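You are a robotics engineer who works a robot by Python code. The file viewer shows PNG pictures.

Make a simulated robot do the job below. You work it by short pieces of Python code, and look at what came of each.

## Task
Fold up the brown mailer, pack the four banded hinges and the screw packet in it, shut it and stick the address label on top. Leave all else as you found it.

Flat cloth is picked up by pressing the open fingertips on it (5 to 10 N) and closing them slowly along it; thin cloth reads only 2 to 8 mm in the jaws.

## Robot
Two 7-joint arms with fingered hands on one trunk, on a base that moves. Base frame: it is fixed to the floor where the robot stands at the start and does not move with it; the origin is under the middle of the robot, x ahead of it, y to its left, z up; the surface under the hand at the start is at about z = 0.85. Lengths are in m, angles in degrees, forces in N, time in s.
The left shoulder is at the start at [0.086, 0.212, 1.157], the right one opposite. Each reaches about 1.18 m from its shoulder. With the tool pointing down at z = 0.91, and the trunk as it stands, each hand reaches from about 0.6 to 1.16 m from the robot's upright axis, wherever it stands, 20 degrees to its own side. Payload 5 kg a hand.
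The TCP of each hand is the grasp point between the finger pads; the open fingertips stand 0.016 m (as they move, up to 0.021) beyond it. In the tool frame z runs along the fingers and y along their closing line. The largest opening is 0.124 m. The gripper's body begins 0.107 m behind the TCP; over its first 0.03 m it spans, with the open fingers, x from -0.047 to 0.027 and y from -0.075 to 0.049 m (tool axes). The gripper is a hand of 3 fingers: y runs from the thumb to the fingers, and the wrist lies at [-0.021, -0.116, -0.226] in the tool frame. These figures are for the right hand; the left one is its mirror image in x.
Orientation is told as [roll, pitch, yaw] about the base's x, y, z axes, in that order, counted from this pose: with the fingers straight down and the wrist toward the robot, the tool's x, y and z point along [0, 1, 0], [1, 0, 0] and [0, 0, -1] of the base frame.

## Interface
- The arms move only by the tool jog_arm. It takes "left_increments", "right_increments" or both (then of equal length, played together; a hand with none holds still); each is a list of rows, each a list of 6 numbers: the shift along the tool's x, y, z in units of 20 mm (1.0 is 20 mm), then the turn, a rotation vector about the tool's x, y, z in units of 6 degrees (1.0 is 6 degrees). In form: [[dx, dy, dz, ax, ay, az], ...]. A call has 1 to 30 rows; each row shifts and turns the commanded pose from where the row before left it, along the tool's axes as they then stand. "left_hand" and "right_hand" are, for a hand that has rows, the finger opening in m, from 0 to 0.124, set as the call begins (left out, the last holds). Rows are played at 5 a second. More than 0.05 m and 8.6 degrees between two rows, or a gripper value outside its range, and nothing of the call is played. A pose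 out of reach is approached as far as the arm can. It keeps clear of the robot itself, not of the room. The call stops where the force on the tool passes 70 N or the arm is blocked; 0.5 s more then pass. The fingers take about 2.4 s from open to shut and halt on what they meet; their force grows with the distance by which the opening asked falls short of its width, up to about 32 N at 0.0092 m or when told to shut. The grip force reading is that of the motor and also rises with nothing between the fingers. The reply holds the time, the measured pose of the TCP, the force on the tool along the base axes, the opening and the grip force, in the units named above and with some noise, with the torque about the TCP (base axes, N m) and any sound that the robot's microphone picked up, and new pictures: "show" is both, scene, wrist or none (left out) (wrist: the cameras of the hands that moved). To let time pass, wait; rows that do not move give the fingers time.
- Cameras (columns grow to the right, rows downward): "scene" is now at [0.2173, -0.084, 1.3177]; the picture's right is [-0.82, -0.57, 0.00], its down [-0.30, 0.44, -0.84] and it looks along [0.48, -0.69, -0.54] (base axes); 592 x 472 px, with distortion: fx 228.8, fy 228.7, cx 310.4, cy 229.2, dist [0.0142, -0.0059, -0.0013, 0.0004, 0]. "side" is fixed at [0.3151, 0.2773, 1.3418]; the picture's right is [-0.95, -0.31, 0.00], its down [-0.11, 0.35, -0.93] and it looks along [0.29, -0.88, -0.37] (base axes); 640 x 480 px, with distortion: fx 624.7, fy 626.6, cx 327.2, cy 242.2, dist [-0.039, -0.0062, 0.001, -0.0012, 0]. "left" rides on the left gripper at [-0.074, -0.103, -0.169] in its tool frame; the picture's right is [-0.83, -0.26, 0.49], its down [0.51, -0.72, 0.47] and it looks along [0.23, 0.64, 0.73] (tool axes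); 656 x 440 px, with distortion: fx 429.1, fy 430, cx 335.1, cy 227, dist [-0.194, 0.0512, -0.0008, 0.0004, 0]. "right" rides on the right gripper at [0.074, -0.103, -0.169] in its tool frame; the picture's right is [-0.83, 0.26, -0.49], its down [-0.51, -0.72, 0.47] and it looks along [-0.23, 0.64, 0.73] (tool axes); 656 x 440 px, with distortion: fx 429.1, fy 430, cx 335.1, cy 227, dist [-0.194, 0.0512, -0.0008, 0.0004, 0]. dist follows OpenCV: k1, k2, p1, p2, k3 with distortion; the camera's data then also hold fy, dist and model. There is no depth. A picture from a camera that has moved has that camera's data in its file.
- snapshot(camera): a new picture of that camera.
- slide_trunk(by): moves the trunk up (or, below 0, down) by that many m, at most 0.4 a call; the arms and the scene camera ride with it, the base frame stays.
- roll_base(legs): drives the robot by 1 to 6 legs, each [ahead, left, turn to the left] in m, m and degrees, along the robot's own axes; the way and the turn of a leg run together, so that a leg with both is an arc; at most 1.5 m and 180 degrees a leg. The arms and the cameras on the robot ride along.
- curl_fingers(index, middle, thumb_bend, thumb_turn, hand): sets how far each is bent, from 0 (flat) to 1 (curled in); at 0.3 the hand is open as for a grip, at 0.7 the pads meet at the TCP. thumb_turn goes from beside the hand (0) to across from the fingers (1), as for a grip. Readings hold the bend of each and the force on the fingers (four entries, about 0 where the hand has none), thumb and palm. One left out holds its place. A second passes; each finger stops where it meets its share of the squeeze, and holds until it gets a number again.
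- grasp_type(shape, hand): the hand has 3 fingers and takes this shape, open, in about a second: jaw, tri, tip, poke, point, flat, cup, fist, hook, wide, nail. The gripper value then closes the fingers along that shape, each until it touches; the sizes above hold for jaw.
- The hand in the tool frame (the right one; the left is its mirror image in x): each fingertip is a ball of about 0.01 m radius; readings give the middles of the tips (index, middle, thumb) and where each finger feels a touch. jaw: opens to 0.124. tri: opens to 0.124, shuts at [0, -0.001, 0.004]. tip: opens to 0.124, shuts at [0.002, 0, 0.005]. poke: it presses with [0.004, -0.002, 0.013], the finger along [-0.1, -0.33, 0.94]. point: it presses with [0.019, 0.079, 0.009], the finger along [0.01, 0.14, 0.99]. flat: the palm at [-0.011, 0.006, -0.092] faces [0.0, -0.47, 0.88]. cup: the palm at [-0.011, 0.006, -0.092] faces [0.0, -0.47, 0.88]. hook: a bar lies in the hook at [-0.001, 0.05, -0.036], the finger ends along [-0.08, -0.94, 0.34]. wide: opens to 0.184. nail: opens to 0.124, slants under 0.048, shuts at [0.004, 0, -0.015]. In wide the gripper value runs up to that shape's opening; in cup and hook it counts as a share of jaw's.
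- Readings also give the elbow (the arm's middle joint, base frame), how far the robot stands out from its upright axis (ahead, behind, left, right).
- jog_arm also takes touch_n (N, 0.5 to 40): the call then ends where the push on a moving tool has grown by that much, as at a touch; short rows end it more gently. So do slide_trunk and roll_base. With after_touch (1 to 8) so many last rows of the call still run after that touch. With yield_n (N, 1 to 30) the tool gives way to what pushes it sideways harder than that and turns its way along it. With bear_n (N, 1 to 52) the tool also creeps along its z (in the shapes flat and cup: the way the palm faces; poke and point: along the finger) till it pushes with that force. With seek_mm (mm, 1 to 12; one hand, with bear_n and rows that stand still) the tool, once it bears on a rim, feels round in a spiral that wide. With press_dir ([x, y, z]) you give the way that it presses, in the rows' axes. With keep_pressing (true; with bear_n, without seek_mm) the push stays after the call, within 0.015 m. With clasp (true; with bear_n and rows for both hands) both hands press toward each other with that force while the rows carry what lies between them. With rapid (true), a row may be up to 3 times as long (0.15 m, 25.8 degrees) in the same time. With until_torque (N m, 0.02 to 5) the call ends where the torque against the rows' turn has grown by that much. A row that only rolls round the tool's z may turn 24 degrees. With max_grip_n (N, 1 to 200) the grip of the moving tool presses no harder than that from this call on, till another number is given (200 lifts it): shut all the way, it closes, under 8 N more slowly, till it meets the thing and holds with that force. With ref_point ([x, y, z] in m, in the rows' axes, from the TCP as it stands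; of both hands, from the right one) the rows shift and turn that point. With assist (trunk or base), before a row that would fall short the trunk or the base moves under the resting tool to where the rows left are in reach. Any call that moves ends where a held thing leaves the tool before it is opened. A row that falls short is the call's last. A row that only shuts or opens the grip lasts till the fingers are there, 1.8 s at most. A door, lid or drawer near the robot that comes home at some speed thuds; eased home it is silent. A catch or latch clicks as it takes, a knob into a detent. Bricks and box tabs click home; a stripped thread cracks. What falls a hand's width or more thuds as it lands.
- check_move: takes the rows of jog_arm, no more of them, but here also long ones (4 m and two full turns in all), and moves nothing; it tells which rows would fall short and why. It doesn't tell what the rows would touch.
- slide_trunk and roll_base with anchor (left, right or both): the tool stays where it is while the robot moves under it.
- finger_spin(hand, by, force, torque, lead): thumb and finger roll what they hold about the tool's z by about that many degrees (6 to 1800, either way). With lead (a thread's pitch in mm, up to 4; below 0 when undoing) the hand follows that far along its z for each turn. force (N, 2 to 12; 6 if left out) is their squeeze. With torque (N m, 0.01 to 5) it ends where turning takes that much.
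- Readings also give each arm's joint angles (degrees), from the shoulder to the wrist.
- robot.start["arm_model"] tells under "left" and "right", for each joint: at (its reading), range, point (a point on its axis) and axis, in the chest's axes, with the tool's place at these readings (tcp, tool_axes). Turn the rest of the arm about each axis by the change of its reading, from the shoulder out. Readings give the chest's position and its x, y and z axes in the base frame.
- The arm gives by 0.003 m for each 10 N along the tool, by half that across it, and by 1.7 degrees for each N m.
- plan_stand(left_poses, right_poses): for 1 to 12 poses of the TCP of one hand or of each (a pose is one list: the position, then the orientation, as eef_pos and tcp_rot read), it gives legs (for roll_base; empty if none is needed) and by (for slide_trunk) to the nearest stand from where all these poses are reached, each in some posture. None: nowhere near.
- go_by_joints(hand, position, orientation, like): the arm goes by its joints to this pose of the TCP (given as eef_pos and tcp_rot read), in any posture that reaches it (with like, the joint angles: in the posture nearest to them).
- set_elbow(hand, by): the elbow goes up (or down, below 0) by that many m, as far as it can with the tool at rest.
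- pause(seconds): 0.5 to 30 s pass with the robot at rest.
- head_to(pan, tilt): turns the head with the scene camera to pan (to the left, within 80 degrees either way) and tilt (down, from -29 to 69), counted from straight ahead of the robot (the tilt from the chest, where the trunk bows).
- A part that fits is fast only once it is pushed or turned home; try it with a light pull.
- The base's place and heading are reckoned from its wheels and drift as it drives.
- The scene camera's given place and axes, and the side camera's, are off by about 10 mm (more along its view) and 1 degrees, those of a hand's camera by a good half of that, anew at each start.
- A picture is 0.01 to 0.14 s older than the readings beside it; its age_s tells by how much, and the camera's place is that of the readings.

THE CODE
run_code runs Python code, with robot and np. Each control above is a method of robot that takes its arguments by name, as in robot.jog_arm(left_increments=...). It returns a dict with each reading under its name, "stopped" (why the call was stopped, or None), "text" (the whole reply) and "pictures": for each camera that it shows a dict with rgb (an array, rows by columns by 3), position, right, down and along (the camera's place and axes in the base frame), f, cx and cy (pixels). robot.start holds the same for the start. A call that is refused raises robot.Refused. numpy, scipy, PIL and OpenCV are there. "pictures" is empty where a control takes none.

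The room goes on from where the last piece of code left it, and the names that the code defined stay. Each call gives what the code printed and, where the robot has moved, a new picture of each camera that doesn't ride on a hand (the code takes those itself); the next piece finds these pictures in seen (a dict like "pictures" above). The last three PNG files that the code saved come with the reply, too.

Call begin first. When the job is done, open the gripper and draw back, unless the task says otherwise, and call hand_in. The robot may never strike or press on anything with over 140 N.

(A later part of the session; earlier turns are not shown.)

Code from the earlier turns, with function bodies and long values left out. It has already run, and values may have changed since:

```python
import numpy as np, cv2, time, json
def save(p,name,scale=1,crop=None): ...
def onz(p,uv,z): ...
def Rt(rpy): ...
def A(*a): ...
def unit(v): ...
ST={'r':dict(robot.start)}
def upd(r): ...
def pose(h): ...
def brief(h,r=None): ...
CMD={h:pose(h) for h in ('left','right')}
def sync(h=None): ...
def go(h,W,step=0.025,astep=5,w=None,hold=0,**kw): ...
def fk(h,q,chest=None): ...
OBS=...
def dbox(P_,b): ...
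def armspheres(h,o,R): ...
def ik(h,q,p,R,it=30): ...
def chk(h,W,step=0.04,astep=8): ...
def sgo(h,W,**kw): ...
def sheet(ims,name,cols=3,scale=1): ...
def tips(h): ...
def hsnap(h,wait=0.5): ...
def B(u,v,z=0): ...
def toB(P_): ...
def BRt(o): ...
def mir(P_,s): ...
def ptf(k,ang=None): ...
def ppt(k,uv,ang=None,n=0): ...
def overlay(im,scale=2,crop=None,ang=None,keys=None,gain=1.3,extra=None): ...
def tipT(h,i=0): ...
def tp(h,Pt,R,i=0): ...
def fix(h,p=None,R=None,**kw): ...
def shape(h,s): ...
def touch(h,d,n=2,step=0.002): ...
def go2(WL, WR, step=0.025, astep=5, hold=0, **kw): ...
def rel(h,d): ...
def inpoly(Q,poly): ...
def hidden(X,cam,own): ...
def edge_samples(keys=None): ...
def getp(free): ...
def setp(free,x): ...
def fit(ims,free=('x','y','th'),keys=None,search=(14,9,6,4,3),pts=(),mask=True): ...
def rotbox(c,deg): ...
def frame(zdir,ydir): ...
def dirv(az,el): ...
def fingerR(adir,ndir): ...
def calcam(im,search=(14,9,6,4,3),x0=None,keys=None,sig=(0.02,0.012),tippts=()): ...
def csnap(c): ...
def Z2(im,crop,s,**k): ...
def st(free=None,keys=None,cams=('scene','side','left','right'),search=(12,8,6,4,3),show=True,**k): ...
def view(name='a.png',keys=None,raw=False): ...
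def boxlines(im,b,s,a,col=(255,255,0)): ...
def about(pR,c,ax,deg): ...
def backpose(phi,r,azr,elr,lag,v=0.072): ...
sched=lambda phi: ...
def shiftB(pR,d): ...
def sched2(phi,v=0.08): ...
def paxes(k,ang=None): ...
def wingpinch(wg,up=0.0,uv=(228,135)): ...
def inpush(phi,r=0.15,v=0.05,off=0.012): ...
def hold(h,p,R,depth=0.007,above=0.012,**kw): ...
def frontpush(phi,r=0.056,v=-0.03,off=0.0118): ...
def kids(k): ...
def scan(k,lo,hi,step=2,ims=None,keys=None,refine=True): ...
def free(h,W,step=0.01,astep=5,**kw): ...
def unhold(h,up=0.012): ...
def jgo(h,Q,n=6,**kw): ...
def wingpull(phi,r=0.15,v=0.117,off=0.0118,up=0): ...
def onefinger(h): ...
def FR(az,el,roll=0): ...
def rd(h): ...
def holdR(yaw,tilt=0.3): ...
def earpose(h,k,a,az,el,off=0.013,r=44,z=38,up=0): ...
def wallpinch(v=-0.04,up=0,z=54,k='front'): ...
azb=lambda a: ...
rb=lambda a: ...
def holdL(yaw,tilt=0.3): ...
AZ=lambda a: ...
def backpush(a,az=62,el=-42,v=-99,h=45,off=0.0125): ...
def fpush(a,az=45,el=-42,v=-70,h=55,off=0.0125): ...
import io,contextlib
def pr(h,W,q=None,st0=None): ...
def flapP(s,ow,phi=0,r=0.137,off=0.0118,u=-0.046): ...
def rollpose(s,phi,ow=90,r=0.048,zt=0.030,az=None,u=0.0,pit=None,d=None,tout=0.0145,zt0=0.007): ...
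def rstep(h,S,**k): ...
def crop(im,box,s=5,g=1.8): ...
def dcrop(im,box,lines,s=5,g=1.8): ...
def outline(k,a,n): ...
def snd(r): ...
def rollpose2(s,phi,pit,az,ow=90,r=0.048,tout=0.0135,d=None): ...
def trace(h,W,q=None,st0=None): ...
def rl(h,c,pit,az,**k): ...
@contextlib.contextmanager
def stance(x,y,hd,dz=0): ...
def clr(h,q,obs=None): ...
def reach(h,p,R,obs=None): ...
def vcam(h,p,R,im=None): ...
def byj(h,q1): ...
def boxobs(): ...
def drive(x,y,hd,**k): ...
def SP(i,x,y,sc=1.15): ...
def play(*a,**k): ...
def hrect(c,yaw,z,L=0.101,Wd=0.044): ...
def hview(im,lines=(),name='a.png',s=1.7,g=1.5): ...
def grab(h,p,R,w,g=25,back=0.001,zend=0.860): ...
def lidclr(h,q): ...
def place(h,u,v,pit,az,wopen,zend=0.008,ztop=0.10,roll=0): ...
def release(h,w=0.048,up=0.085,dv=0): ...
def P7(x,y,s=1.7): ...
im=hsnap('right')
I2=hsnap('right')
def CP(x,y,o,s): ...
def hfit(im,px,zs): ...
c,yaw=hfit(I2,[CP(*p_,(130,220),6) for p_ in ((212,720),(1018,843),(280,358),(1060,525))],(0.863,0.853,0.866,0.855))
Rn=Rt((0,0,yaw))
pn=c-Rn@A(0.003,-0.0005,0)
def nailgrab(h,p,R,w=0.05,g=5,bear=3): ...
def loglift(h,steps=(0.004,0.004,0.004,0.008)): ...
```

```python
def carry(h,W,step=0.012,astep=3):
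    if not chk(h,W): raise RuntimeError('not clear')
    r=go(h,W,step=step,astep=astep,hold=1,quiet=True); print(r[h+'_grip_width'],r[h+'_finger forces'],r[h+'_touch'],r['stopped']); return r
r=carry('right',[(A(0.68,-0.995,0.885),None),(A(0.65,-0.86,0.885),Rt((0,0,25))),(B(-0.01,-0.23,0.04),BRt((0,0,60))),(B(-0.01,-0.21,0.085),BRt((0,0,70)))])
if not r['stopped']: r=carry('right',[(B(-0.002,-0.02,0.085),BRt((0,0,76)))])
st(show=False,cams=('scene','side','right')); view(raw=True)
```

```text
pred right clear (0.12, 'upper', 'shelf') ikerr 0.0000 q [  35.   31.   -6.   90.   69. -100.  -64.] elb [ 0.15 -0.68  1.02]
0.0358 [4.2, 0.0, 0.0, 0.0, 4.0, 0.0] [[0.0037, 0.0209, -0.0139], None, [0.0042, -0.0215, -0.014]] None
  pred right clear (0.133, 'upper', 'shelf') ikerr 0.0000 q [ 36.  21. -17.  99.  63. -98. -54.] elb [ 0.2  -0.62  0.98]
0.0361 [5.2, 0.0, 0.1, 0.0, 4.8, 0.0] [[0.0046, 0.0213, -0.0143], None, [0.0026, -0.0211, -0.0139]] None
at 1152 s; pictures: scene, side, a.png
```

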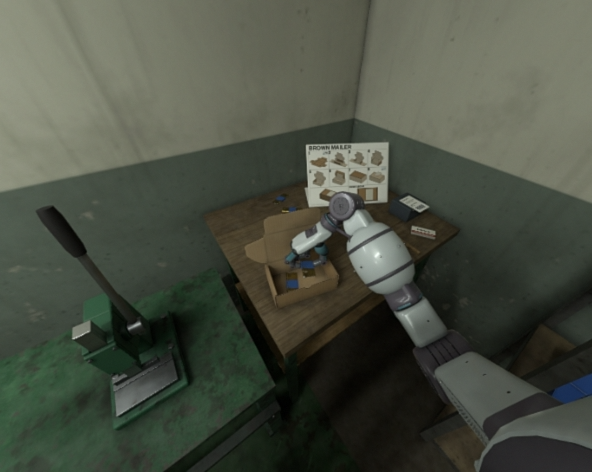

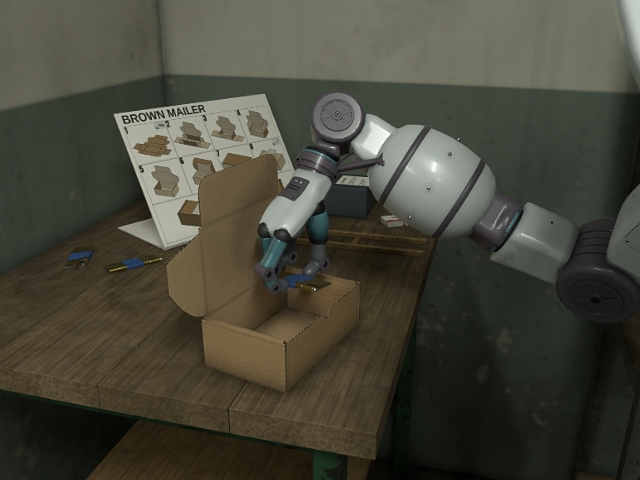

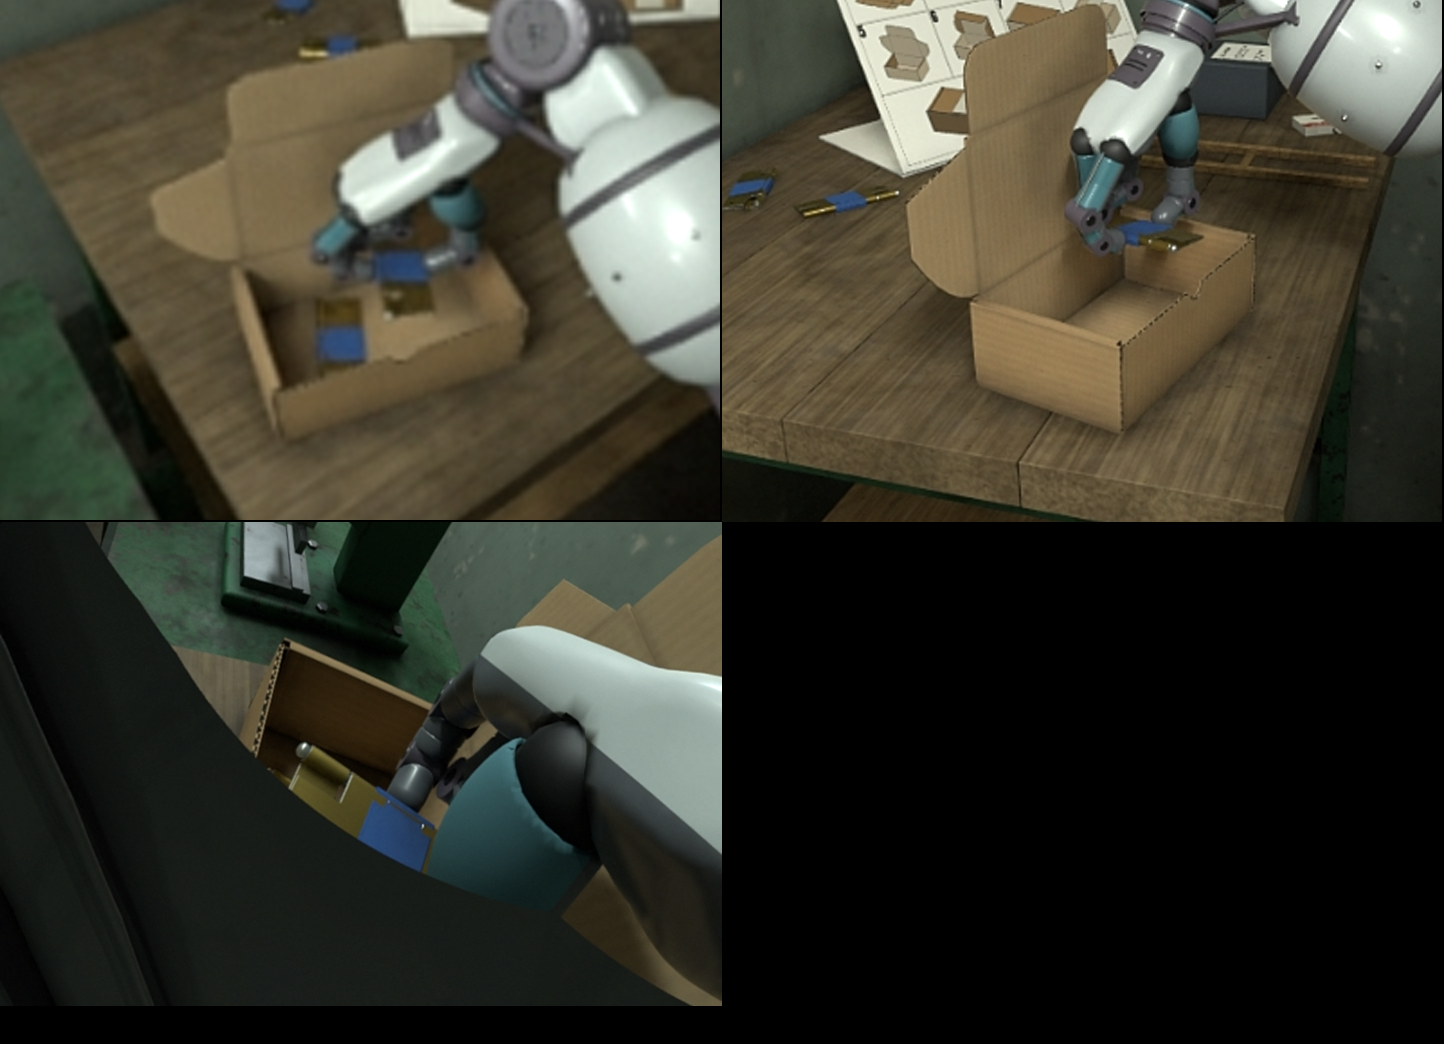

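```python
R=BRt((0,2,76))
fix('right',B(0.006,-0.018,0.075),R)
with contextlib.redirect_stdout(io.StringIO()): r=go('right',[(B(0.006,-0.018,-0.005),R)],step=0.003,touch_n=2,quiet=True)
print((toB(pose('right')[0])*1000).round(),r['right_force'],r['right_finger forces'],r['right_touch'],r['stopped'])
if toB(pose('right')[0])[2]<0.022:
    release('right',w=0.048,up=0.10,dv=0.006)
    sgo('right',[(B(-0.04,-0.20,0.135),BRt((0,3,45)))],step=0.02,hold=2,quiet=True)
st(cams=('scene','side','right'),show=False); view(raw=True)
```

```text
[  7. -19.   0.] [-0.4, 0.0, 0.6] [6.4, 0.0, 0.0, 0.0, 4.5, 0.0] [[0.0043, 0.0243, -0.0132], None, [0.0028, -0.0213, -0.0141]] stopped in row 26 (right hand): the force on the tool changed by as much as was asked; the commanded pose now lies on the row's line, as far along as the tool got
['stops so far: 1'] 0.0483 [1.1, 0.0, 2.0]
[0.5, 1.1, -0.6] [0.0, 0.0, 0.0, 0.0, 0.1, 0.1]
  pred right clear (0.117, 'upper', 'shelf') ikerr 0.0000 q [ 30.  31.  -1. 106.  59. -97. -36.] elb [ 0.11 -0.67  1.  ]
at 1167 s; pictures: scene, side, a.png
```

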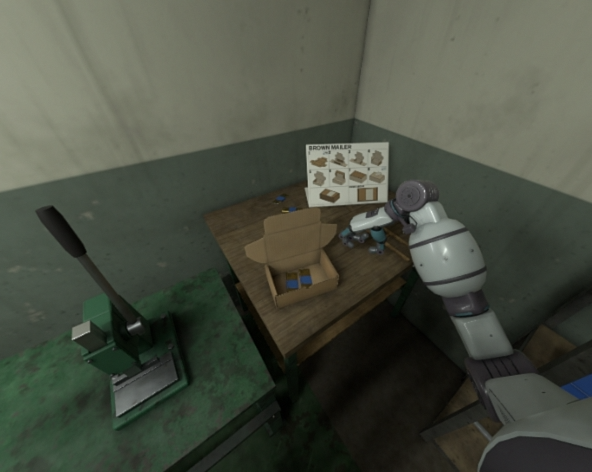

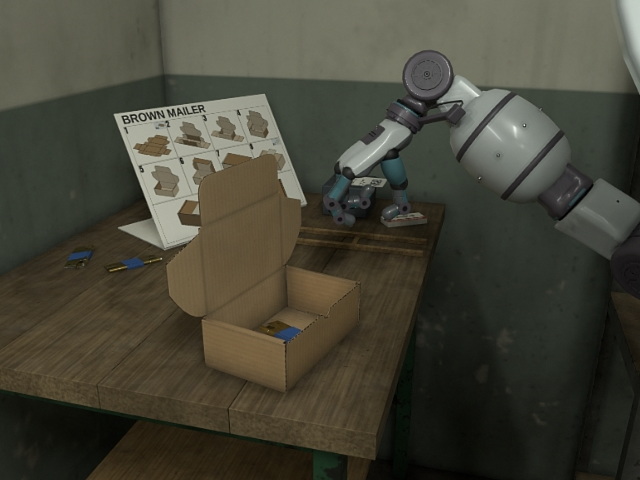

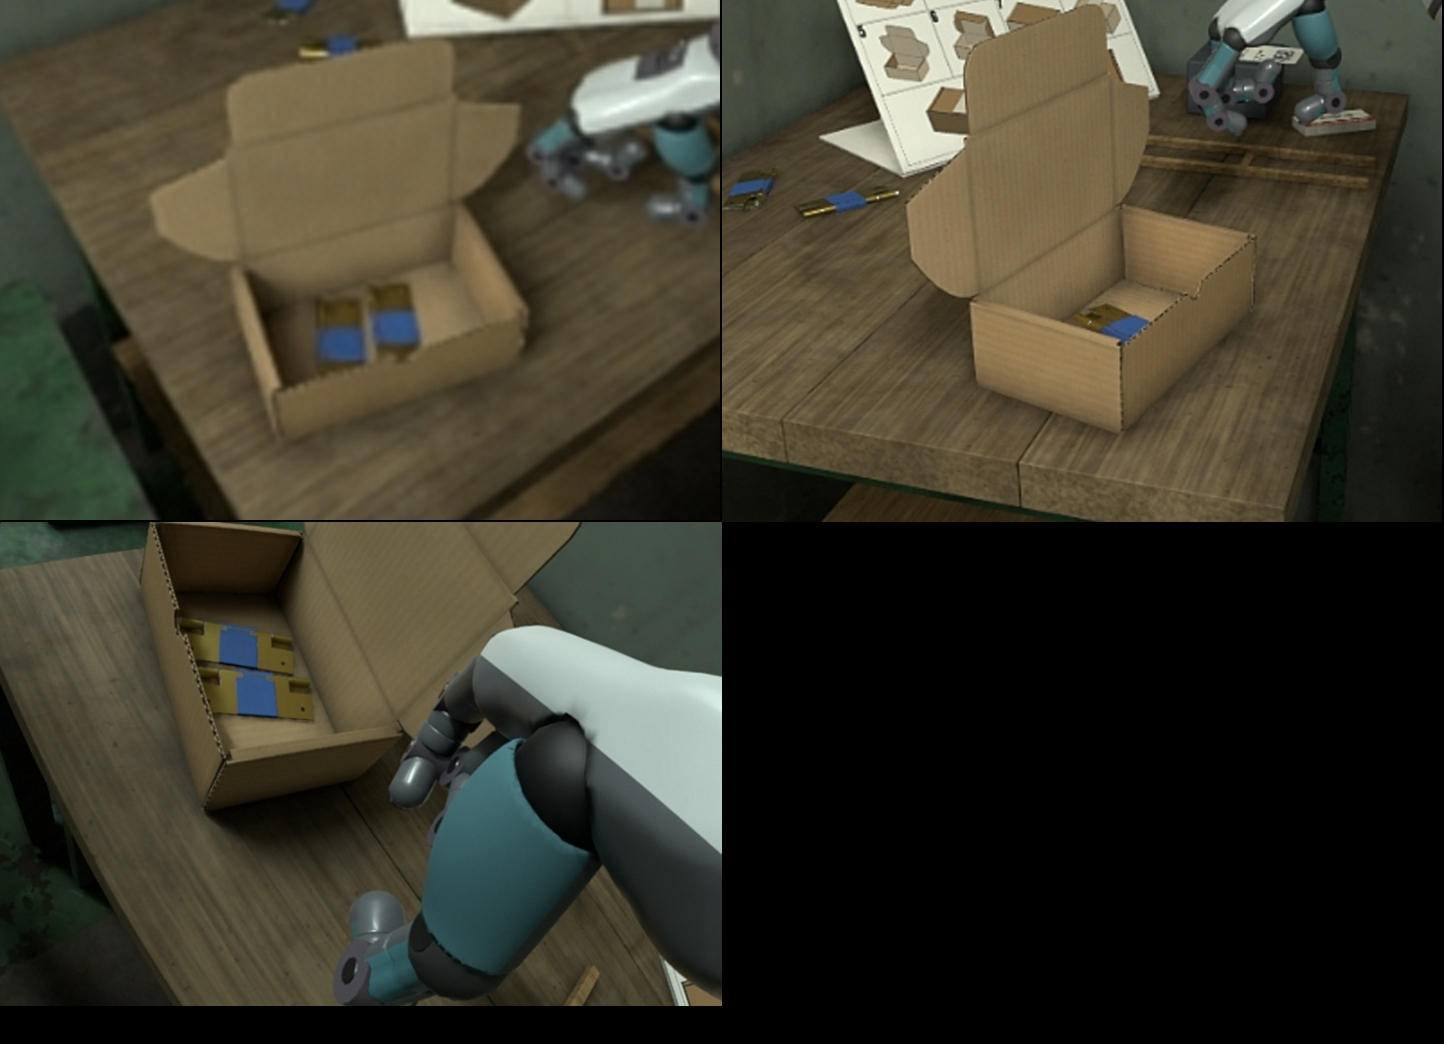

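```python
S_=IM['side']
eA=[onz(S_,p_,0.856)[0] for p_ in ((109.5,271),(161,258.5),(104,265.5),(155,255))]; eB=[onz(S_,p_,0.856)[0] for p_ in ((83,264.5),(93,246),(64,267),(76,248))]
for e in (eA,eB):
    d=e[1]+e[3]-e[0]-e[2]; print(np.round(e,3).tolist(),np.mean(e,0).round(3),np.degrees(np.arctan2(d[1],d[0])).round()+90)
CARD0=A(1.008,-0.766,0.85); CARD1=onz(S_,(306,207),0.852)[0]; CARDT=A(1.142,-0.829,1.123); print(CARD1)
ce=unit(CARD1-CARD0); cu=CARDT-CARD0; cu-=ce*(cu@ce); CH=np.linalg.norm(cu); cu/=CH; cn=np.cross(ce,cu); CL=np.linalg.norm(CARD1-CARD0); CM=np.c_[ce,cu,cn]; print(CL,CH,cn)
OBS.pop('card',None)
def extra(c):
    return {'card':dbox((c-CARD0)@CM,((-0.01,0,-0.01),(CL,CH,0.01))),'lid':dbox(toB(c),((0.065,-0.1,0),(0.078,0.1,0.27))),'wing':dbox(toB(c),((0.065,-0.162,0.07),(0.078,0.162,0.195))),'box':dbox(toB(c),((-0.07,-0.11,0),(0.07,0.11,0.075)))}
def clr(h,q,obs=None):
    o,R,_=fk(h,q); best=(9,)
    for c,rad,nm in armspheres(h,o,R):
        if nm=='wrist': rad=0.05
        D={k:dbox(c,b) for k,b in OBS.items()}; D.update(extra(c))
        k=min(D,key=D.get)
        if D[k]-rad<best[0]: best=(round(float(D[k]-rad),3),nm,k)
    return best
def predict(h,L,q=None,verbose=True):
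    q=A(ST['r'][h+'_joint angles']) if q is None else q; best=(9,); emax=0
    for p,R in L:
        q,e=ik(h,q,p,R); emax=max(emax,e); best=min(best,clr(h,q))
    if verbose: print('  pred',h,'clear',best,'ikerr %.4f'%emax,'q',np.round(q),'elb',fk(h,q)[0][3].round(2))
    return best,emax,q,None
SEED=[(40,20,-20,70,40,-80,0),(60,30,-45,60,60,-70,-20),(30,10,0,60,0,-70,0),(10,45,-20,120,60,-90,-20),(30,60,-50,110,70,-70,-20)]
for sx in ((0.20,-0.42,10),(0.22,-0.45,0),(0.24,-0.45,-10)):
    print(sx)
    with stance(*sx):
        for k,t in {'hB':(A(1.147,-0.674,0.847),Rt((0,0,41))),'hA':(A(1.02,-0.678,0.847),Rt((0,0,-25))),'box':(B(0,0.0,0.02),BRt((0,0,76))),'over':(B(0,-0.02,0.09),BRt((0,0,76)))}.items(): print('  ',k,reach('right',*t))
```

```text
[[1.047, -0.632, 0.856], [0.987, -0.717, 0.856], [1.073, -0.651, 0.856], [1.008, -0.729, 0.856]] [ 1.029 -0.682  0.856] -37.0
[[1.115, -0.642, 0.856], [1.159, -0.731, 0.856], [1.142, -0.62, 0.856], [1.185, -0.71, 0.856]] [ 1.15  -0.676  0.856] 26.0
[ 0.8285 -1.1317  0.852 ]
0.40740336370944435 0.31056838577355067 [-0.7881  0.3893  0.4767]
(0.2, -0.42, 10)
   hB ((-0.002, 'wrist', 'card'), [63.0, 31.0, -39.0, 39.0, 73.0, -54.0, -44.0], [0.64, -0.79, 1.14])
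   hA ((0.031, 'fore', 'wing'), [42.0, 39.0, -36.0, 86.0, 17.0, -75.0, 62.0], [0.52, -0.87, 1.06])
   box ((0.024, 'wrist', 'lid'), [24.0, 58.0, -45.0, 130.0, 49.0, -54.0, 1.0], [0.41, -1.0, 1.11])
   over ((0.043, 'wrist', 'lid'), [27.0, 64.0, -41.0, 136.0, 56.0, -57.0, 3.0], [0.41, -1.03, 1.16])
(0.22, -0.45, 0)
   hB ((-0.002, 'wrist', 'card'), [68.0, 18.0, -42.0, 34.0, 69.0, -54.0, -45.0], [0.64, -0.79, 1.15])
   hA ((0.027, 'fore', 'wing'), [47.0, 27.0, -42.0, 82.0, 12.0, -77.0, 59.0], [0.52, -0.86, 1.05])
   box ((0.024, 'wrist', 'lid'), [30.0, 45.0, -51.0, 128.0, 48.0, -63.0, -4.0], [0.38, -0.98, 1.05])
   over ((0.043, 'wrist', 'lid'), [34.0, 49.0, -48.0, 134.0, 54.0, -68.0, -1.0], [0.39, -1.01, 1.08])
(0.24, -0.45, -10)
   hB ((-0.002, 'wrist', 'card'), [73.0, 4.0, -42.0, 21.0, 69.0, -53.0, -53.0], [0.64, -0.75, 1.18])
   hA ((0.02, 'fore', 'wing'), [50.0, 18.0, -47.0, 79.0, 11.0, -76.0, 56.0], [0.51, -0.84, 1.04])
   box ((0.024, 'wrist', 'lid'), [34.0, 37.0, -56.0, 126.0, 48.0, -67.0, -10.0], [0.35, -0.96, 1.02])
   over ((0.043, 'wrist', 'lid'), [38.0, 40.0, -53.0, 131.0, 54.0, -72.0, -6.0], [0.37, -0.98, 1.05])
at 1167 s; pictures: none, as the robot has not moved
```

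```python
def simdrive(path,anchor=('right',),n=5):
    Q={h:A(ST['r'][h+'_joint angles']) for h in ('left','right')}; a=A(ST['r']['robot x, y, heading'])
    for b in path:
        best={h:(9,) for h in Q}; em=0
        for t in np.linspace(0,1,n+1)[1:]:
            with stance(*(a+(A(b)-a)*t)):
                for h in Q:
                    if h in anchor: Q[h],e=ik(h,Q[h],*CMD[h]); em=max(em,e)
                    best[h]=min(best[h],clr(h,Q[h]))
                oo={h:fk(h,Q[h])[0] for h in Q}
        a=A(b); print(b,'err %.4f'%em)
        for h in Q: print('   ',h,best[h],np.round(Q[h]),'tcp',oo[h][7].round(2),'elb',oo[h][3].round(2))
    return Q
sgo('right',[(A(0.66,-0.80,1.0),Rt((0,0,20))),(A(0.72,-0.82,1.0),Rt((0,0,5)))],step=0.02,hold=1,quiet=True); brief('right')
Q=simdrive([(0.104,-0.179,8),(0.20,-0.25,8),(0.20,-0.42,8)])
with stance(0.20,-0.42,8):
    trace('right',[(A(0.90,-0.74,0.98),Rt((0,0,-10))),(A(1.029,-0.682,0.92),Rt((0,0,-37))),(A(1.029,-0.682,0.847),Rt((0,0,-37))),(A(1.0,-0.69,0.89),Rt((0,0,-20))),(A(0.80,-0.77,0.89),Rt((0,0,10))),(B(-0.01,-0.24,0.04),BRt((0,0,60))),(B(-0.01,-0.22,0.09),BRt((0,0,70))),(B(0,0,0.09),BRt((0,0,76))),(B(0,0.03,0.01),BRt((0,0,76))),(B(0,0,0.1),BRt((0,0,76))),(B(-0.01,-0.24,0.1),BRt((0,0,60))),(A(0.80,-0.77,0.95),Rt((0,0,20))),(A(1.15,-0.676,0.92),Rt((0,0,26))),(A(1.15,-0.676,0.847),Rt((0,0,26)))],q=Q['right'])
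```

```text
pred right clear (0.118, 'upper', 'shelf') ikerr 0.0000 q [ 47.  26.  -3.  80.  42. -84. -25.] elb [ 0.24 -0.68  1.05]
right pos [0.7184, -0.8207, 0.9996] rot [0.0, -0.2, 5.0] F [-0.2, -0.8, 0.4] w 0.0486 ff [0.1, 0.0, 0.0, 0.0, 0.0, 0.0] elb [0.2334, -0.6824, 1.0533] q [47.0, 26.3, -3.6, 79.8, 42.2, -83.5, -24.5] 
(0.104, -0.179, 8) err 0.0001
    left (0.231, 'fore', 'sack') [-21.  23.  61. 130.  29. -96.   2.] tcp [0.2  0.53 0.98] elb [-0.15  0.22  0.99]
    right (0.141, 'cam', 'wing') [ 11.  42.  35.  96.  50. -85. -19.] tcp [ 0.72 -0.82  1.  ] elb [ 0.23 -0.72  1.03]
(0.2, -0.25, 8) err 0.0000
    left (0.286, 'cam', 'sack') [-21.  23.  61. 130.  29. -96.   2.] tcp [0.29 0.46 0.98] elb [-0.05  0.15  0.99]
    right (0.131, 'upper', 'shelf') [ -0.  35.  43. 115.  50. -89. -13.] tcp [ 0.72 -0.82  1.  ] elb [ 0.24 -0.76  0.99]
(0.2, -0.42, 8) err 0.0000
    left (0.291, 'cam', 'sack') [-21.  23.  61. 130.  29. -96.   2.] tcp [0.29 0.29 0.98] elb [-0.05 -0.02  0.99]
    right (0.11, 'upper', 'shelf') [  2.  29.  28. 130.  38. -94.   2.] tcp [ 0.72 -0.82  1.  ] elb [ 0.25 -0.88  0.96]
   [302.0, -192.0, 128.0] (0.036, 'fore', 'wing') 0.0 [25.0, 24.0, 5.0, 111.0, 14.0, -93.0, 18.0] [0.42, -0.81, 0.96]
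   [418.0, -111.0, 68.0] (-0.03, 'fore', 'wing') 0.0 [39.0, 13.0, -3.0, 86.0, -12.0, -89.0, 42.0] [0.52, -0.7, 0.99]
   [418.0, -111.0, -5.0] (-0.025, 'fore', 'wing') 0.0 [37.0, 12.0, -4.0, 81.0, -13.0, -81.0, 45.0] [0.5, -0.69, 0.97]
   [391.0, -125.0, 38.0] (-0.029, 'fore', 'wing') 0.0 [33.0, 18.0, -3.0, 91.0, 1.0, -82.0, 29.0] [0.47, -0.74, 0.97]
   [209.0, -241.0, 38.0] (-0.023, 'fore', 'wing') 0.0 [5.0, 32.0, 11.0, 116.0, 34.0, -76.0, 3.0] [0.28, -0.89, 0.97]
   [-10.0, -240.0, 40.0] (-0.027, 'upper', 'shelf') 0.0 [-25.0, 39.0, 22.0, 133.0, 63.0, -69.0, -30.0] [0.11, -0.96, 1.05]
   [-10.0, -220.0, 90.0] (-0.006, 'upper', 'shelf') 0.0 [-21.0, 45.0, 22.0, 136.0, 71.0, -74.0, -32.0] [0.15, -0.99, 1.07]
   [0.0, 0.0, 90.0] (0.037, 'wrist', 'lid') 0.0 [12.0, 37.0, -17.0, 134.0, 51.0, -82.0, -14.0] [0.33, -0.9, 0.98]
   [-0.0, 30.0, 10.0] (0.022, 'wrist', 'lid') 0.0 [9.0, 33.0, -22.0, 127.0, 44.0, -75.0, -19.0] [0.31, -0.87, 0.96]
   [0.0, 0.0, 100.0] (0.022, 'wrist', 'lid') 0.0 [13.0, 37.0, -16.0, 135.0, 52.0, -84.0, -14.0] [0.33, -0.9, 0.98]
   [-10.0, -240.0, 100.0] (-0.009, 'upper', 'shelf') 0.0 [-26.0, 44.0, 27.0, 138.0, 67.0, -71.0, -23.0] [0.13, -1.0, 1.08]
   [209.0, -241.0, 98.0] (0.013, 'upper', 'shelf') 0.0 [6.0, 46.0, 8.0, 118.0, 48.0, -74.0, 3.0] [0.3, -0.97, 1.04]
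   [536.0, -83.0, 68.0] (0.055, 'wrist', 'card') 0.0 [58.0, 26.0, -19.0, 53.0, 44.0, -64.0, -22.0] [0.61, -0.78, 1.11]
   [536.0, -83.0, -5.0] (0.022, 'wrist', 'card') 0.0 [57.0, 23.0, -19.0, 45.0, 45.0, -57.0, -27.0] [0.61, -0.76, 1.1]
at 1170 s; pictures: scene, side
```

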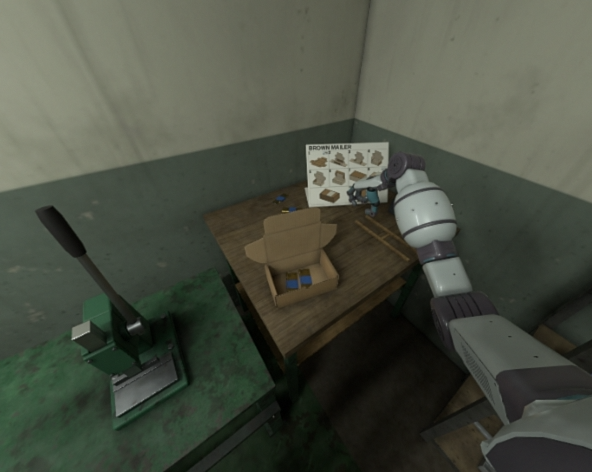

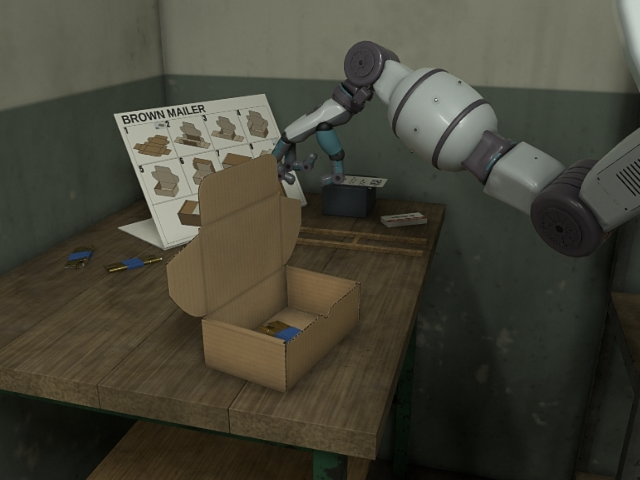

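```python
sgo('right',[(A(0.72,-0.90,1.04),Rt((0,0,5)))],step=0.02,hold=1,quiet=True)
simdrive([(0.104,-0.179,8),(0.21,-0.25,8)])
drive(0.104,-0.179,8,anchor='right')
drive(0.21,-0.25,8,anchor='right')
print(ST['r']['stands out'])
```

```text
pred right clear (0.165, 'upper', 'shelf') ikerr 0.0000 q [ 55.  29.  -3.  69.  45. -84. -31.] elb [ 0.26 -0.71  1.1 ]
(0.104, -0.179, 8) err 0.0002
    left (0.231, 'fore', 'sack') [-21.  23.  61. 130.  29. -96.   2.] tcp [0.2  0.53 0.98] elb [-0.15  0.22  0.99]
    right (0.139, 'upper', 'shelf') [ 15.  48.  38.  86.  54. -86. -25.] tcp [ 0.72 -0.9   1.04] elb [ 0.25 -0.75  1.07]
(0.21, -0.25, 8) err 0.0000
    left (0.282, 'cam', 'sack') [-21.  23.  61. 130.  29. -96.   2.] tcp [0.3  0.46 0.98] elb [-0.04  0.15  0.99]
    right (0.141, 'upper', 'shelf') [  2.  39.  50. 108.  54. -93. -20.] tcp [ 0.72 -0.9   1.04] elb [ 0.27 -0.78  1.02]
base [0.1048, -0.1818, 8.2] None ['stops so far: 1']
right pos [0.7177, -0.9003, 1.0407] rot [0.0, 0.0, 5.2] F [0.1, 0.3, 0.3] w 0.0486 ff [0.0, 0.0, 0.1, 0.1, 0.0, 0.0] elb [0.2597, -0.7387, 1.0637] q [16.8, 46.6, 39.6, 86.1, 51.8, -88.3, -26.9] 
base [0.1838, -0.2332, 7.8] stopped in leg 1: the robot was blocked (the scanner: something stands in the base's way); the commanded pose is now the measured one ['stops so far: 2', "stopped in leg 1: the robot was blocked (the scanner: something stands in the base's way); the commanded pose is now the measured one"]
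right pos [0.7188, -0.9007, 1.041] rot [0.1, 0.0, 5.2] F [-0.6, 0.1, -0.2] w 0.0486 ff [0.0, 0.0, 0.1, 0.1, 0.0, 0.0] elb [0.2798, -0.764, 1.0201] q [6.2, 40.0, 48.6, 103.0, 52.6, -93.8, -22.6] STOP stopped in leg 1: the robot was blocked (the scanner: something stands in the base's way); the commanded pose is now the measured one
[0.521, 0.281, 0.76, 0.806]
at 1182 s; pictures: scene, side
```

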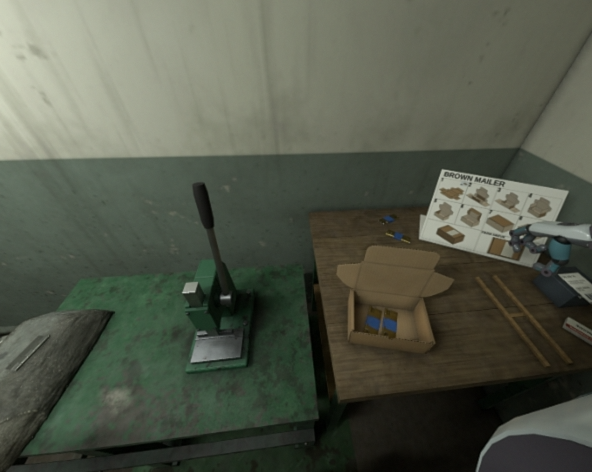

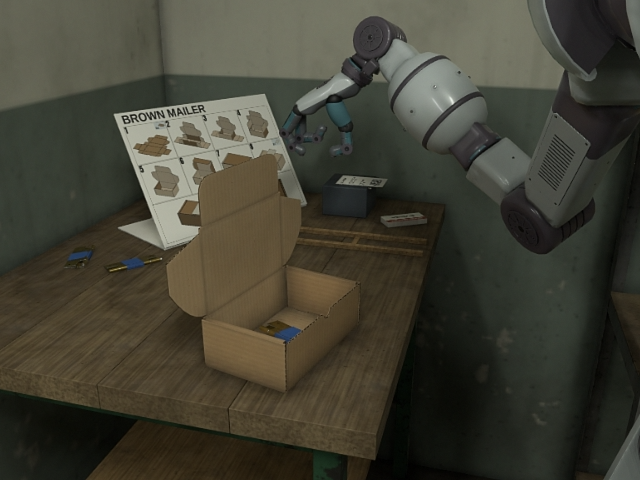

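```python
def nullpath(h,sgn,n=14,dq=5,q=None,pR=None):
    q=A(ST['r'][h+'_joint angles']) if q is None else q; o,R,ax=fk(h,q); p0,R0=(o[7],R) if pR is None else pR; prev=None; out=[]
    for i in range(n):
        o,R,ax=fk(h,q); J=np.vstack([np.cross(ax,o[7]-o[:7]).T,ax.T]); v=np.linalg.svd(J)[2][-1]
        if prev is None: v=v*np.sign(v[2])*sgn
        else: v=v*np.sign(v@prev)
        prev=v; q,e=ik(h,q+v*dq*2,p0,R0); out.append(q); print('   ',sgn,np.round(q),fk(h,q)[0][3].round(2),clr(h,q),round(e,4))
    return out
nullpath('right',-1,10); nullpath('right',1,10);
```

```text
-1 [  1.  44.  47. 103.  57. -89. -19.] [ 0.25 -0.79  1.04] (0.125, 'upper', 'shelf') 0.0
    -1 [ -5.  47.  47. 103.  61. -84. -16.] [ 0.23 -0.81  1.07] (0.095, 'upper', 'shelf') 0.0
    -1 [-11.  51.  47. 103.  65. -79. -13.] [ 0.21 -0.84  1.1 ] (0.072, 'upper', 'shelf') 0.0
    -1 [-18.  55.  47. 103.  68. -73. -11.] [ 0.19 -0.86  1.13] (0.055, 'upper', 'shelf') 0.0
    -1 [-24.  58.  48. 103.  72. -68.  -9.] [ 0.18 -0.87  1.17] (0.043, 'upper', 'shelf') 0.0
    -1 [-31.  61.  50. 103.  75. -64.  -8.] [ 0.17 -0.89  1.2 ] (0.035, 'upper', 'shelf') 0.0
    -1 [-39.  64.  53. 103.  77. -59.  -6.] [ 0.17 -0.9   1.23] (0.03, 'upper', 'shelf') 0.0
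    -1 [-46.  66.  57. 103.  80. -55.  -5.] [ 0.16 -0.9   1.26] (0.029, 'upper', 'shelf') 0.0
    -1 [-54.  68.  61. 103.  82. -51.  -5.] [ 0.16 -0.91  1.29] (0.029, 'upper', 'shelf') 0.0
    -1 [-62.  69.  65. 103.  84. -48.  -4.] [ 0.17 -0.91  1.31] (0.03, 'upper', 'shelf') 0.0
    1 [ 11.  36.  50. 103.  48. -98. -26.] [ 0.31 -0.74  1.  ] (0.15, 'upper', 'table') 0.0
    1 [  17.   33.   52.  103.   43. -102.  -31.] [ 0.34 -0.71  0.99] (0.12, 'upper', 'table') 0.0
    1 [  22.   30.   54.  103.   38. -106.  -35.] [ 0.37 -0.69  0.98] (0.096, 'upper', 'table') 0.0
    1 [  26.   27.   56.  103.   32. -109.  -40.] [ 0.4  -0.66  0.98] (0.079, 'upper', 'table') 0.0
    1 [  31.   24.   59.  103.   27. -112.  -45.] [ 0.43 -0.64  0.98] (0.072, 'upper', 'table') 0.0
    1 [  36.   22.   61.  103.   21. -114.  -50.] [ 0.46 -0.62  0.99] (0.048, 'upper', 'box') 0.0
    1 [  38.   21.   62.  103.   18. -115.  -53.] [ 0.47 -0.61  1.  ] (0.038, 'upper', 'box') 0.0
    1 [  37.   21.   62.  103.   19. -115.  -52.] [ 0.47 -0.61  0.99] (0.042, 'upper', 'box') 0.0
    1 [  37.   21.   62.  103.   18. -115.  -52.] [ 0.47 -0.61  1.  ] (0.04, 'upper', 'box') 0.0
    1 [  37.   21.   62.  103.   19. -115.  -52.] [ 0.47 -0.61  0.99] (0.041, 'upper', 'box') 0.0
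at 1182 s; pictures: none, as the robot has not moved
```

```python
sgo('right',[(A(0.76,-0.87,1.04),Rt((0,0,0)))],step=0.02,hold=1,quiet=True)
Q=simdrive([(0.175,-0.42,8)])
drive(0.175,-0.42,8,anchor='right')
print(ST['r']['stands out'])
nullpath('right',-1,7); nullpath('right',1,7);
```

```text
pred right clear (0.163, 'upper', 'table') ikerr 0.0000 q [ 10.  40.  42. 104.  47. -92. -14.] elb [ 0.3  -0.76  1.02]
(0.175, -0.42, 8) err 0.0000
    left (0.293, 'cam', 'sack') [-21.  23.  61. 130.  29. -96.   2.] tcp [0.27 0.29 0.98] elb [-0.07 -0.02  1.  ]
    right (0.133, 'upper', 'table') [ 12.  33.  28. 122.  37. -97.   3.] tcp [ 0.76 -0.87  1.04] elb [ 0.31 -0.89  0.98]
base [0.1716, -0.4186, 7.8] None ['stops so far: 2']
right pos [0.7639, -0.8665, 1.0387] rot [0.0, 0.2, 0.3] F [-0.4, 0.4, -0.2] w 0.0486 ff [0.0, 0.0, 0.0, 0.0, 0.0, 0.0] elb [0.3052, -0.8883, 0.9791] q [12.5, 32.5, 27.9, 121.4, 36.5, -97.1, 2.4] 
[0.602, 0.281, 0.759, 0.607]
    -1 [  9.  38.  26. 121.  40. -93.   8.] [ 0.29 -0.93  1.  ] (0.134, 'upper', 'shelf') 0.0
    -1 [  6.  43.  24. 121.  43. -89.  12.] [ 0.28 -0.96  1.03] (0.122, 'upper', 'shelf') 0.0
    -1 [  2.  49.  23. 121.  46. -84.  17.] [ 0.27 -1.    1.06] (0.112, 'upper', 'shelf') 0.0
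    -1 [ -2.  55.  22. 121.  49. -79.  22.] [ 0.26 -1.03  1.1 ] (0.105, 'upper', 'shelf') 0.0
    -1 [ -6.  61.  21. 121.  51. -74.  26.] [ 0.25 -1.05  1.14] (0.101, 'upper', 'shelf') 0.0
    -1 [-11.  66.  22. 121.  53. -69.  30.] [ 0.25 -1.07  1.19] (0.084, 'upper', 'wall') 0.0
    -1 [-16.  71.  24. 121.  54. -64.  34.] [ 0.25 -1.09  1.23] (0.069, 'upper', 'wall') 0.0001
    1 [  16.   27.   30.  121.   33. -101.   -3.] [ 0.33 -0.85  0.96] (0.101, 'upper', 'table') 0.0
    1 [  19.   22.   32.  121.   28. -104.   -8.] [ 0.35 -0.81  0.95] (0.077, 'upper', 'table') 0.0
    1 [  23.   18.   35.  121.   24. -107.  -14.] [ 0.37 -0.77  0.94] (0.056, 'upper', 'table') 0.0
    1 [  26.   13.   38.  121.   19. -109.  -20.] [ 0.39 -0.73  0.94] (0.04, 'upper', 'table') 0.0
    1 [  29.    9.   41.  121.   14. -111.  -26.] [ 0.42 -0.7   0.94] (0.031, 'upper', 'table') 0.0
    1 [  33.    5.   44.  121.   10. -112.  -32.] [ 0.44 -0.66  0.95] (0.031, 'upper', 'table') 0.0
    1 [  37.    1.   47.  121.    5. -112.  -38.] [ 0.46 -0.63  0.96] (0.035, 'upper', 'box') 0.0
at 1187 s; pictures: scene, side
```

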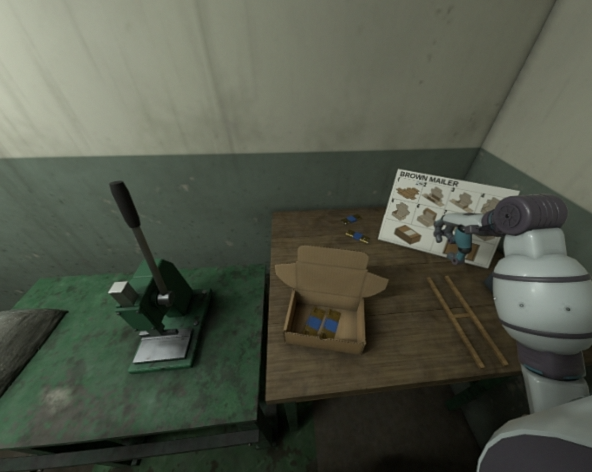

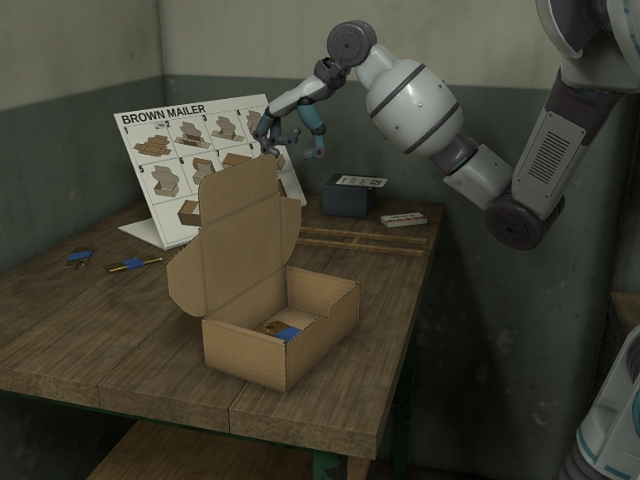

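```python
with contextlib.redirect_stdout(io.StringIO()): NI=nullpath('right',1,16); NO=nullpath('right',-1,7)
print([ (fk('right',q)[0][3].round(2).tolist(),int(q[1])) for q in NI[-5:]])
PATH=[(A(0.90,-0.76,1.0),Rt((0,0,-10))),(A(1.029,-0.682,0.92),Rt((0,0,-37))),(A(1.029,-0.682,0.847),Rt((0,0,-37))),(A(1.0,-0.69,0.89),Rt((0,0,-10))),(A(0.80,-0.76,0.89),Rt((0,0,30))),(B(0.02,-0.24,0.06),BRt((0,0,70))),(B(-0.01,-0.2,0.09),BRt((0,0,76))),(B(0,0,0.09),BRt((0,0,76))),(B(0,0.03,0.01),BRt((0,0,76))),(B(0,0,0.1),BRt((0,0,76))),(B(-0.01,-0.22,0.1),BRt((0,0,70))),(A(0.80,-0.76,0.95),Rt((0,0,30))),(A(1.15,-0.676,0.92),Rt((0,0,26))),(A(1.15,-0.676,0.847),Rt((0,0,26)))]
for i in (4,):
    print(i); trace('right',PATH,q=NO[i])
```

```text
[([0.57, -0.5, 1.07], -13), ([0.59, -0.48, 1.1], -15), ([0.61, -0.47, 1.14], -16), ([0.62, -0.46, 1.17], -17), ([0.63, -0.45, 1.21], -18)]
4
   [306.0, -212.0, 148.0] (0.103, 'upper', 'wall') 0.0 [31.0, 51.0, -16.0, 108.0, 33.0, -82.0, 41.0] [0.41, -0.97, 1.09]
   [418.0, -111.0, 68.0] (0.031, 'fore', 'wing') 0.0 [47.0, 30.0, -27.0, 82.0, 8.0, -88.0, 61.0] [0.53, -0.81, 1.05]
   [418.0, -111.0, -5.0] (0.012, 'fore', 'wing') 0.0 [44.0, 28.0, -28.0, 77.0, 6.0, -81.0, 63.0] [0.52, -0.8, 1.04]
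   [391.0, -125.0, 38.0] (0.018, 'fore', 'wing') 0.0 [41.0, 38.0, -28.0, 88.0, 23.0, -72.0, 40.0] [0.48, -0.88, 1.06]
   [208.0, -231.0, 38.0] (0.037, 'cam', 'wing') 0.0 [15.0, 68.0, -21.0, 109.0, 60.0, -47.0, 6.0] [0.33, -1.06, 1.18]
   [20.0, -240.0, 60.0] (0.057, 'upper', 'wall') 0.0001 [-7.0, 99.0, -25.0, 127.0, 86.0, -17.0, -22.0] [0.33, -1.09, 1.41]
   [-10.0, -200.0, 90.0] (0.062, 'upper', 'wall') 0.0 [-6.0, 98.0, -21.0, 133.0, 83.0, -22.0, -20.0] [0.33, -1.09, 1.41]
   [0.0, 0.0, 90.0] (0.037, 'wrist', 'lid') 0.0001 [22.0, 50.0, -31.0, 132.0, 56.0, -69.0, -5.0] [0.37, -0.97, 1.07]
   [-0.0, 30.0, 10.0] (0.022, 'wrist', 'lid') 0.0 [20.0, 45.0, -36.0, 125.0, 49.0, -65.0, -9.0] [0.36, -0.94, 1.03]
   [0.0, 0.0, 100.0] (0.022, 'wrist', 'lid') 0.0 [23.0, 51.0, -30.0, 133.0, 57.0, -70.0, -5.0] [0.37, -0.97, 1.07]
   [-10.0, -220.0, 100.0] (0.054, 'wrist', 'lid') 0.0001 [-37.0, 72.0, 24.0, 134.0, 77.0, -47.0, -22.0] [0.21, -1.09, 1.25]
   [208.0, -231.0, 98.0] (0.055, 'upper', 'wall') 0.0001 [-45.0, 107.0, 21.0, 113.0, 62.0, -20.0, 33.0] [0.42, -1.06, 1.43]
   [536.0, -83.0, 68.0] (0.079, 'cam', 'wing') 0.069 [-66.0, 144.0, 29.0, 68.0, 145.0, -10.0, -22.0] [0.64, -0.84, 1.44]
   [536.0, -83.0, -5.0] (0.118, 'wrist', 'card') 0.1139 [-66.0, 144.0, 24.0, 73.0, 145.0, -3.0, -20.0] [0.64, -0.84, 1.44]
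at 1187 s; pictures: none, as the robot has not moved
```

```python
shape('right','jaw'); go('right',[rel('right',(0,0,0))],w=0.006,hold=6,quiet=True,max_grip_n=10)
V=[(A(0.86,-0.80,1.0),Rt((0,5,12))),(A(0.99,-0.735,0.97),Rt((0,8,15)))]
trace('right',V+[(A(1.029,-0.682,0.875),Rt((0,0,20))),(A(0.90,-0.71,0.875),Rt((0,0,20))),(A(0.68,-0.79,0.875),Rt((0,0,20))),(A(0.72,-0.79,0.94),Rt((0,0,20))),(A(0.9,-0.72,0.94),Rt((0,0,20))),(A(1.15,-0.676,0.875),Rt((0,-8,20))),(A(0.92,-0.69,0.875),Rt((0,-8,20))),(A(0.78,-0.79,0.875),Rt((0,-8,20)))])
```

```text
right jaw [[0.0093, 0.0708, 0.0041], [-0.0152, 0.0704, 0.0053], [0.0003, -0.0718, 0.0019]]
   [274.0, -259.0, 148.0] (0.094, 'upper', 'table') 0.0 [25.0, 33.0, 12.0, 107.0, 37.0, -94.0, -3.0] [0.4, -0.87, 1.0]
   [390.0, -171.0, 118.0] (0.092, 'upper', 'table') 0.0 [42.0, 28.0, -2.0, 84.0, 31.0, -88.0, -7.0] [0.51, -0.81, 1.04]
   [418.0, -111.0, 23.0] (0.043, 'fore', 'wing') 0.0 [40.0, 23.0, -4.0, 76.0, 31.0, -71.0, -14.0] [0.5, -0.77, 1.01]
   [296.0, -163.0, 23.0] (0.029, 'fore', 'wing') 0.0 [23.0, 27.0, 3.0, 99.0, 34.0, -76.0, -10.0] [0.38, -0.83, 0.96]
   [95.0, -283.0, 23.0] (0.017, 'cam', 'wing') 0.0 [-9.0, 30.0, 22.0, 123.0, 44.0, -74.0, -12.0] [0.16, -0.89, 0.97]
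   [134.0, -275.0, 88.0] (0.042, 'upper', 'shelf') 0.0 [-1.0, 34.0, 21.0, 123.0, 46.0, -81.0, -7.0] [0.22, -0.91, 0.98]
   [298.0, -173.0, 88.0] (0.057, 'cam', 'wing') 0.0 [25.0, 32.0, 2.0, 102.0, 38.0, -80.0, -6.0] [0.4, -0.86, 0.99]
   [536.0, -83.0, 23.0] (0.04, 'fore', 'wing') 0.0 [53.0, 20.0, -7.0, 51.0, 36.0, -53.0, -24.0] [0.58, -0.74, 1.07]
   [312.0, -140.0, 23.0] (0.029, 'fore', 'wing') 0.0 [21.0, 28.0, 1.0, 99.0, 35.0, -65.0, -9.0] [0.37, -0.83, 0.96]
   [193.0, -264.0, 23.0] (0.028, 'cam', 'wing') 0.0 [-1.0, 34.0, 16.0, 113.0, 46.0, -63.0, -12.0] [0.22, -0.9, 0.98]
at 1192 s; pictures: scene, side
```

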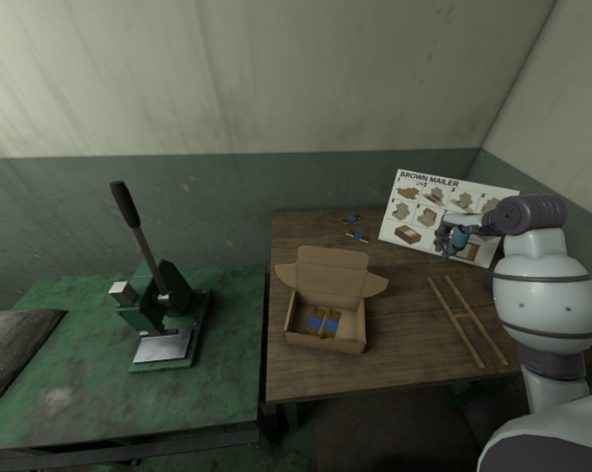

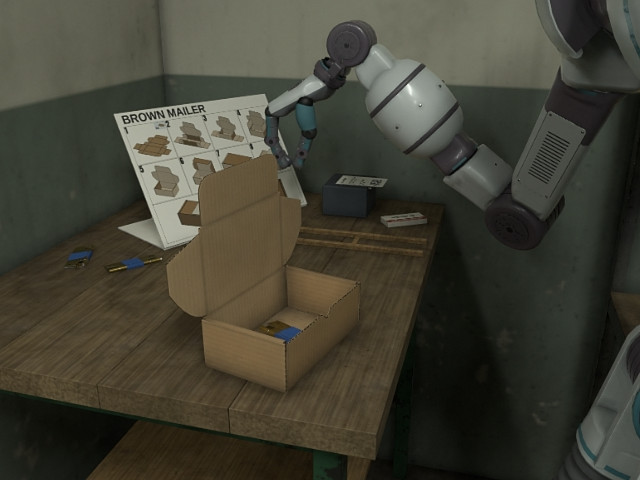

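```python
V=[(A(0.86,-0.80,1.0),Rt((0,5,12))),(A(0.985,-0.725,0.97),Rt((0,8,15)))]
SV2=[]
for v_ in V:
    sgo('right',[v_],step=0.015,hold=2,quiet=True); SV2.append(hsnap('right'))
brief('right')
sheet([np.clip(s['rgb']*1.5,0,255).astype('u1') for s in SV2],'a.png',1,1.7)
```

```text
pred right clear (0.094, 'upper', 'table') ikerr 0.0000 q [ 25.  33.  11. 107.  37. -94.  -3.] elb [ 0.4  -0.87  1.  ]
  pred right clear (0.088, 'fore', 'wing') ikerr 0.0000 q [ 42.  28.  -3.  86.  31. -89.  -6.] elb [ 0.51 -0.81  1.03]
right pos [0.9845, -0.7248, 0.9694] rot [0.3, 7.7, 15.1] F [-0.6, -0.5, -0.1] w 0.0075 ff [0.0, 0.0, 0.1, 0.1, 0.1, 0.0] elb [0.5067, -0.8055, 1.0339] q [41.4, 27.5, -2.0, 86.0, 31.1, -88.8, -6.0]
at 1198 s; pictures: scene, side, a.png
```

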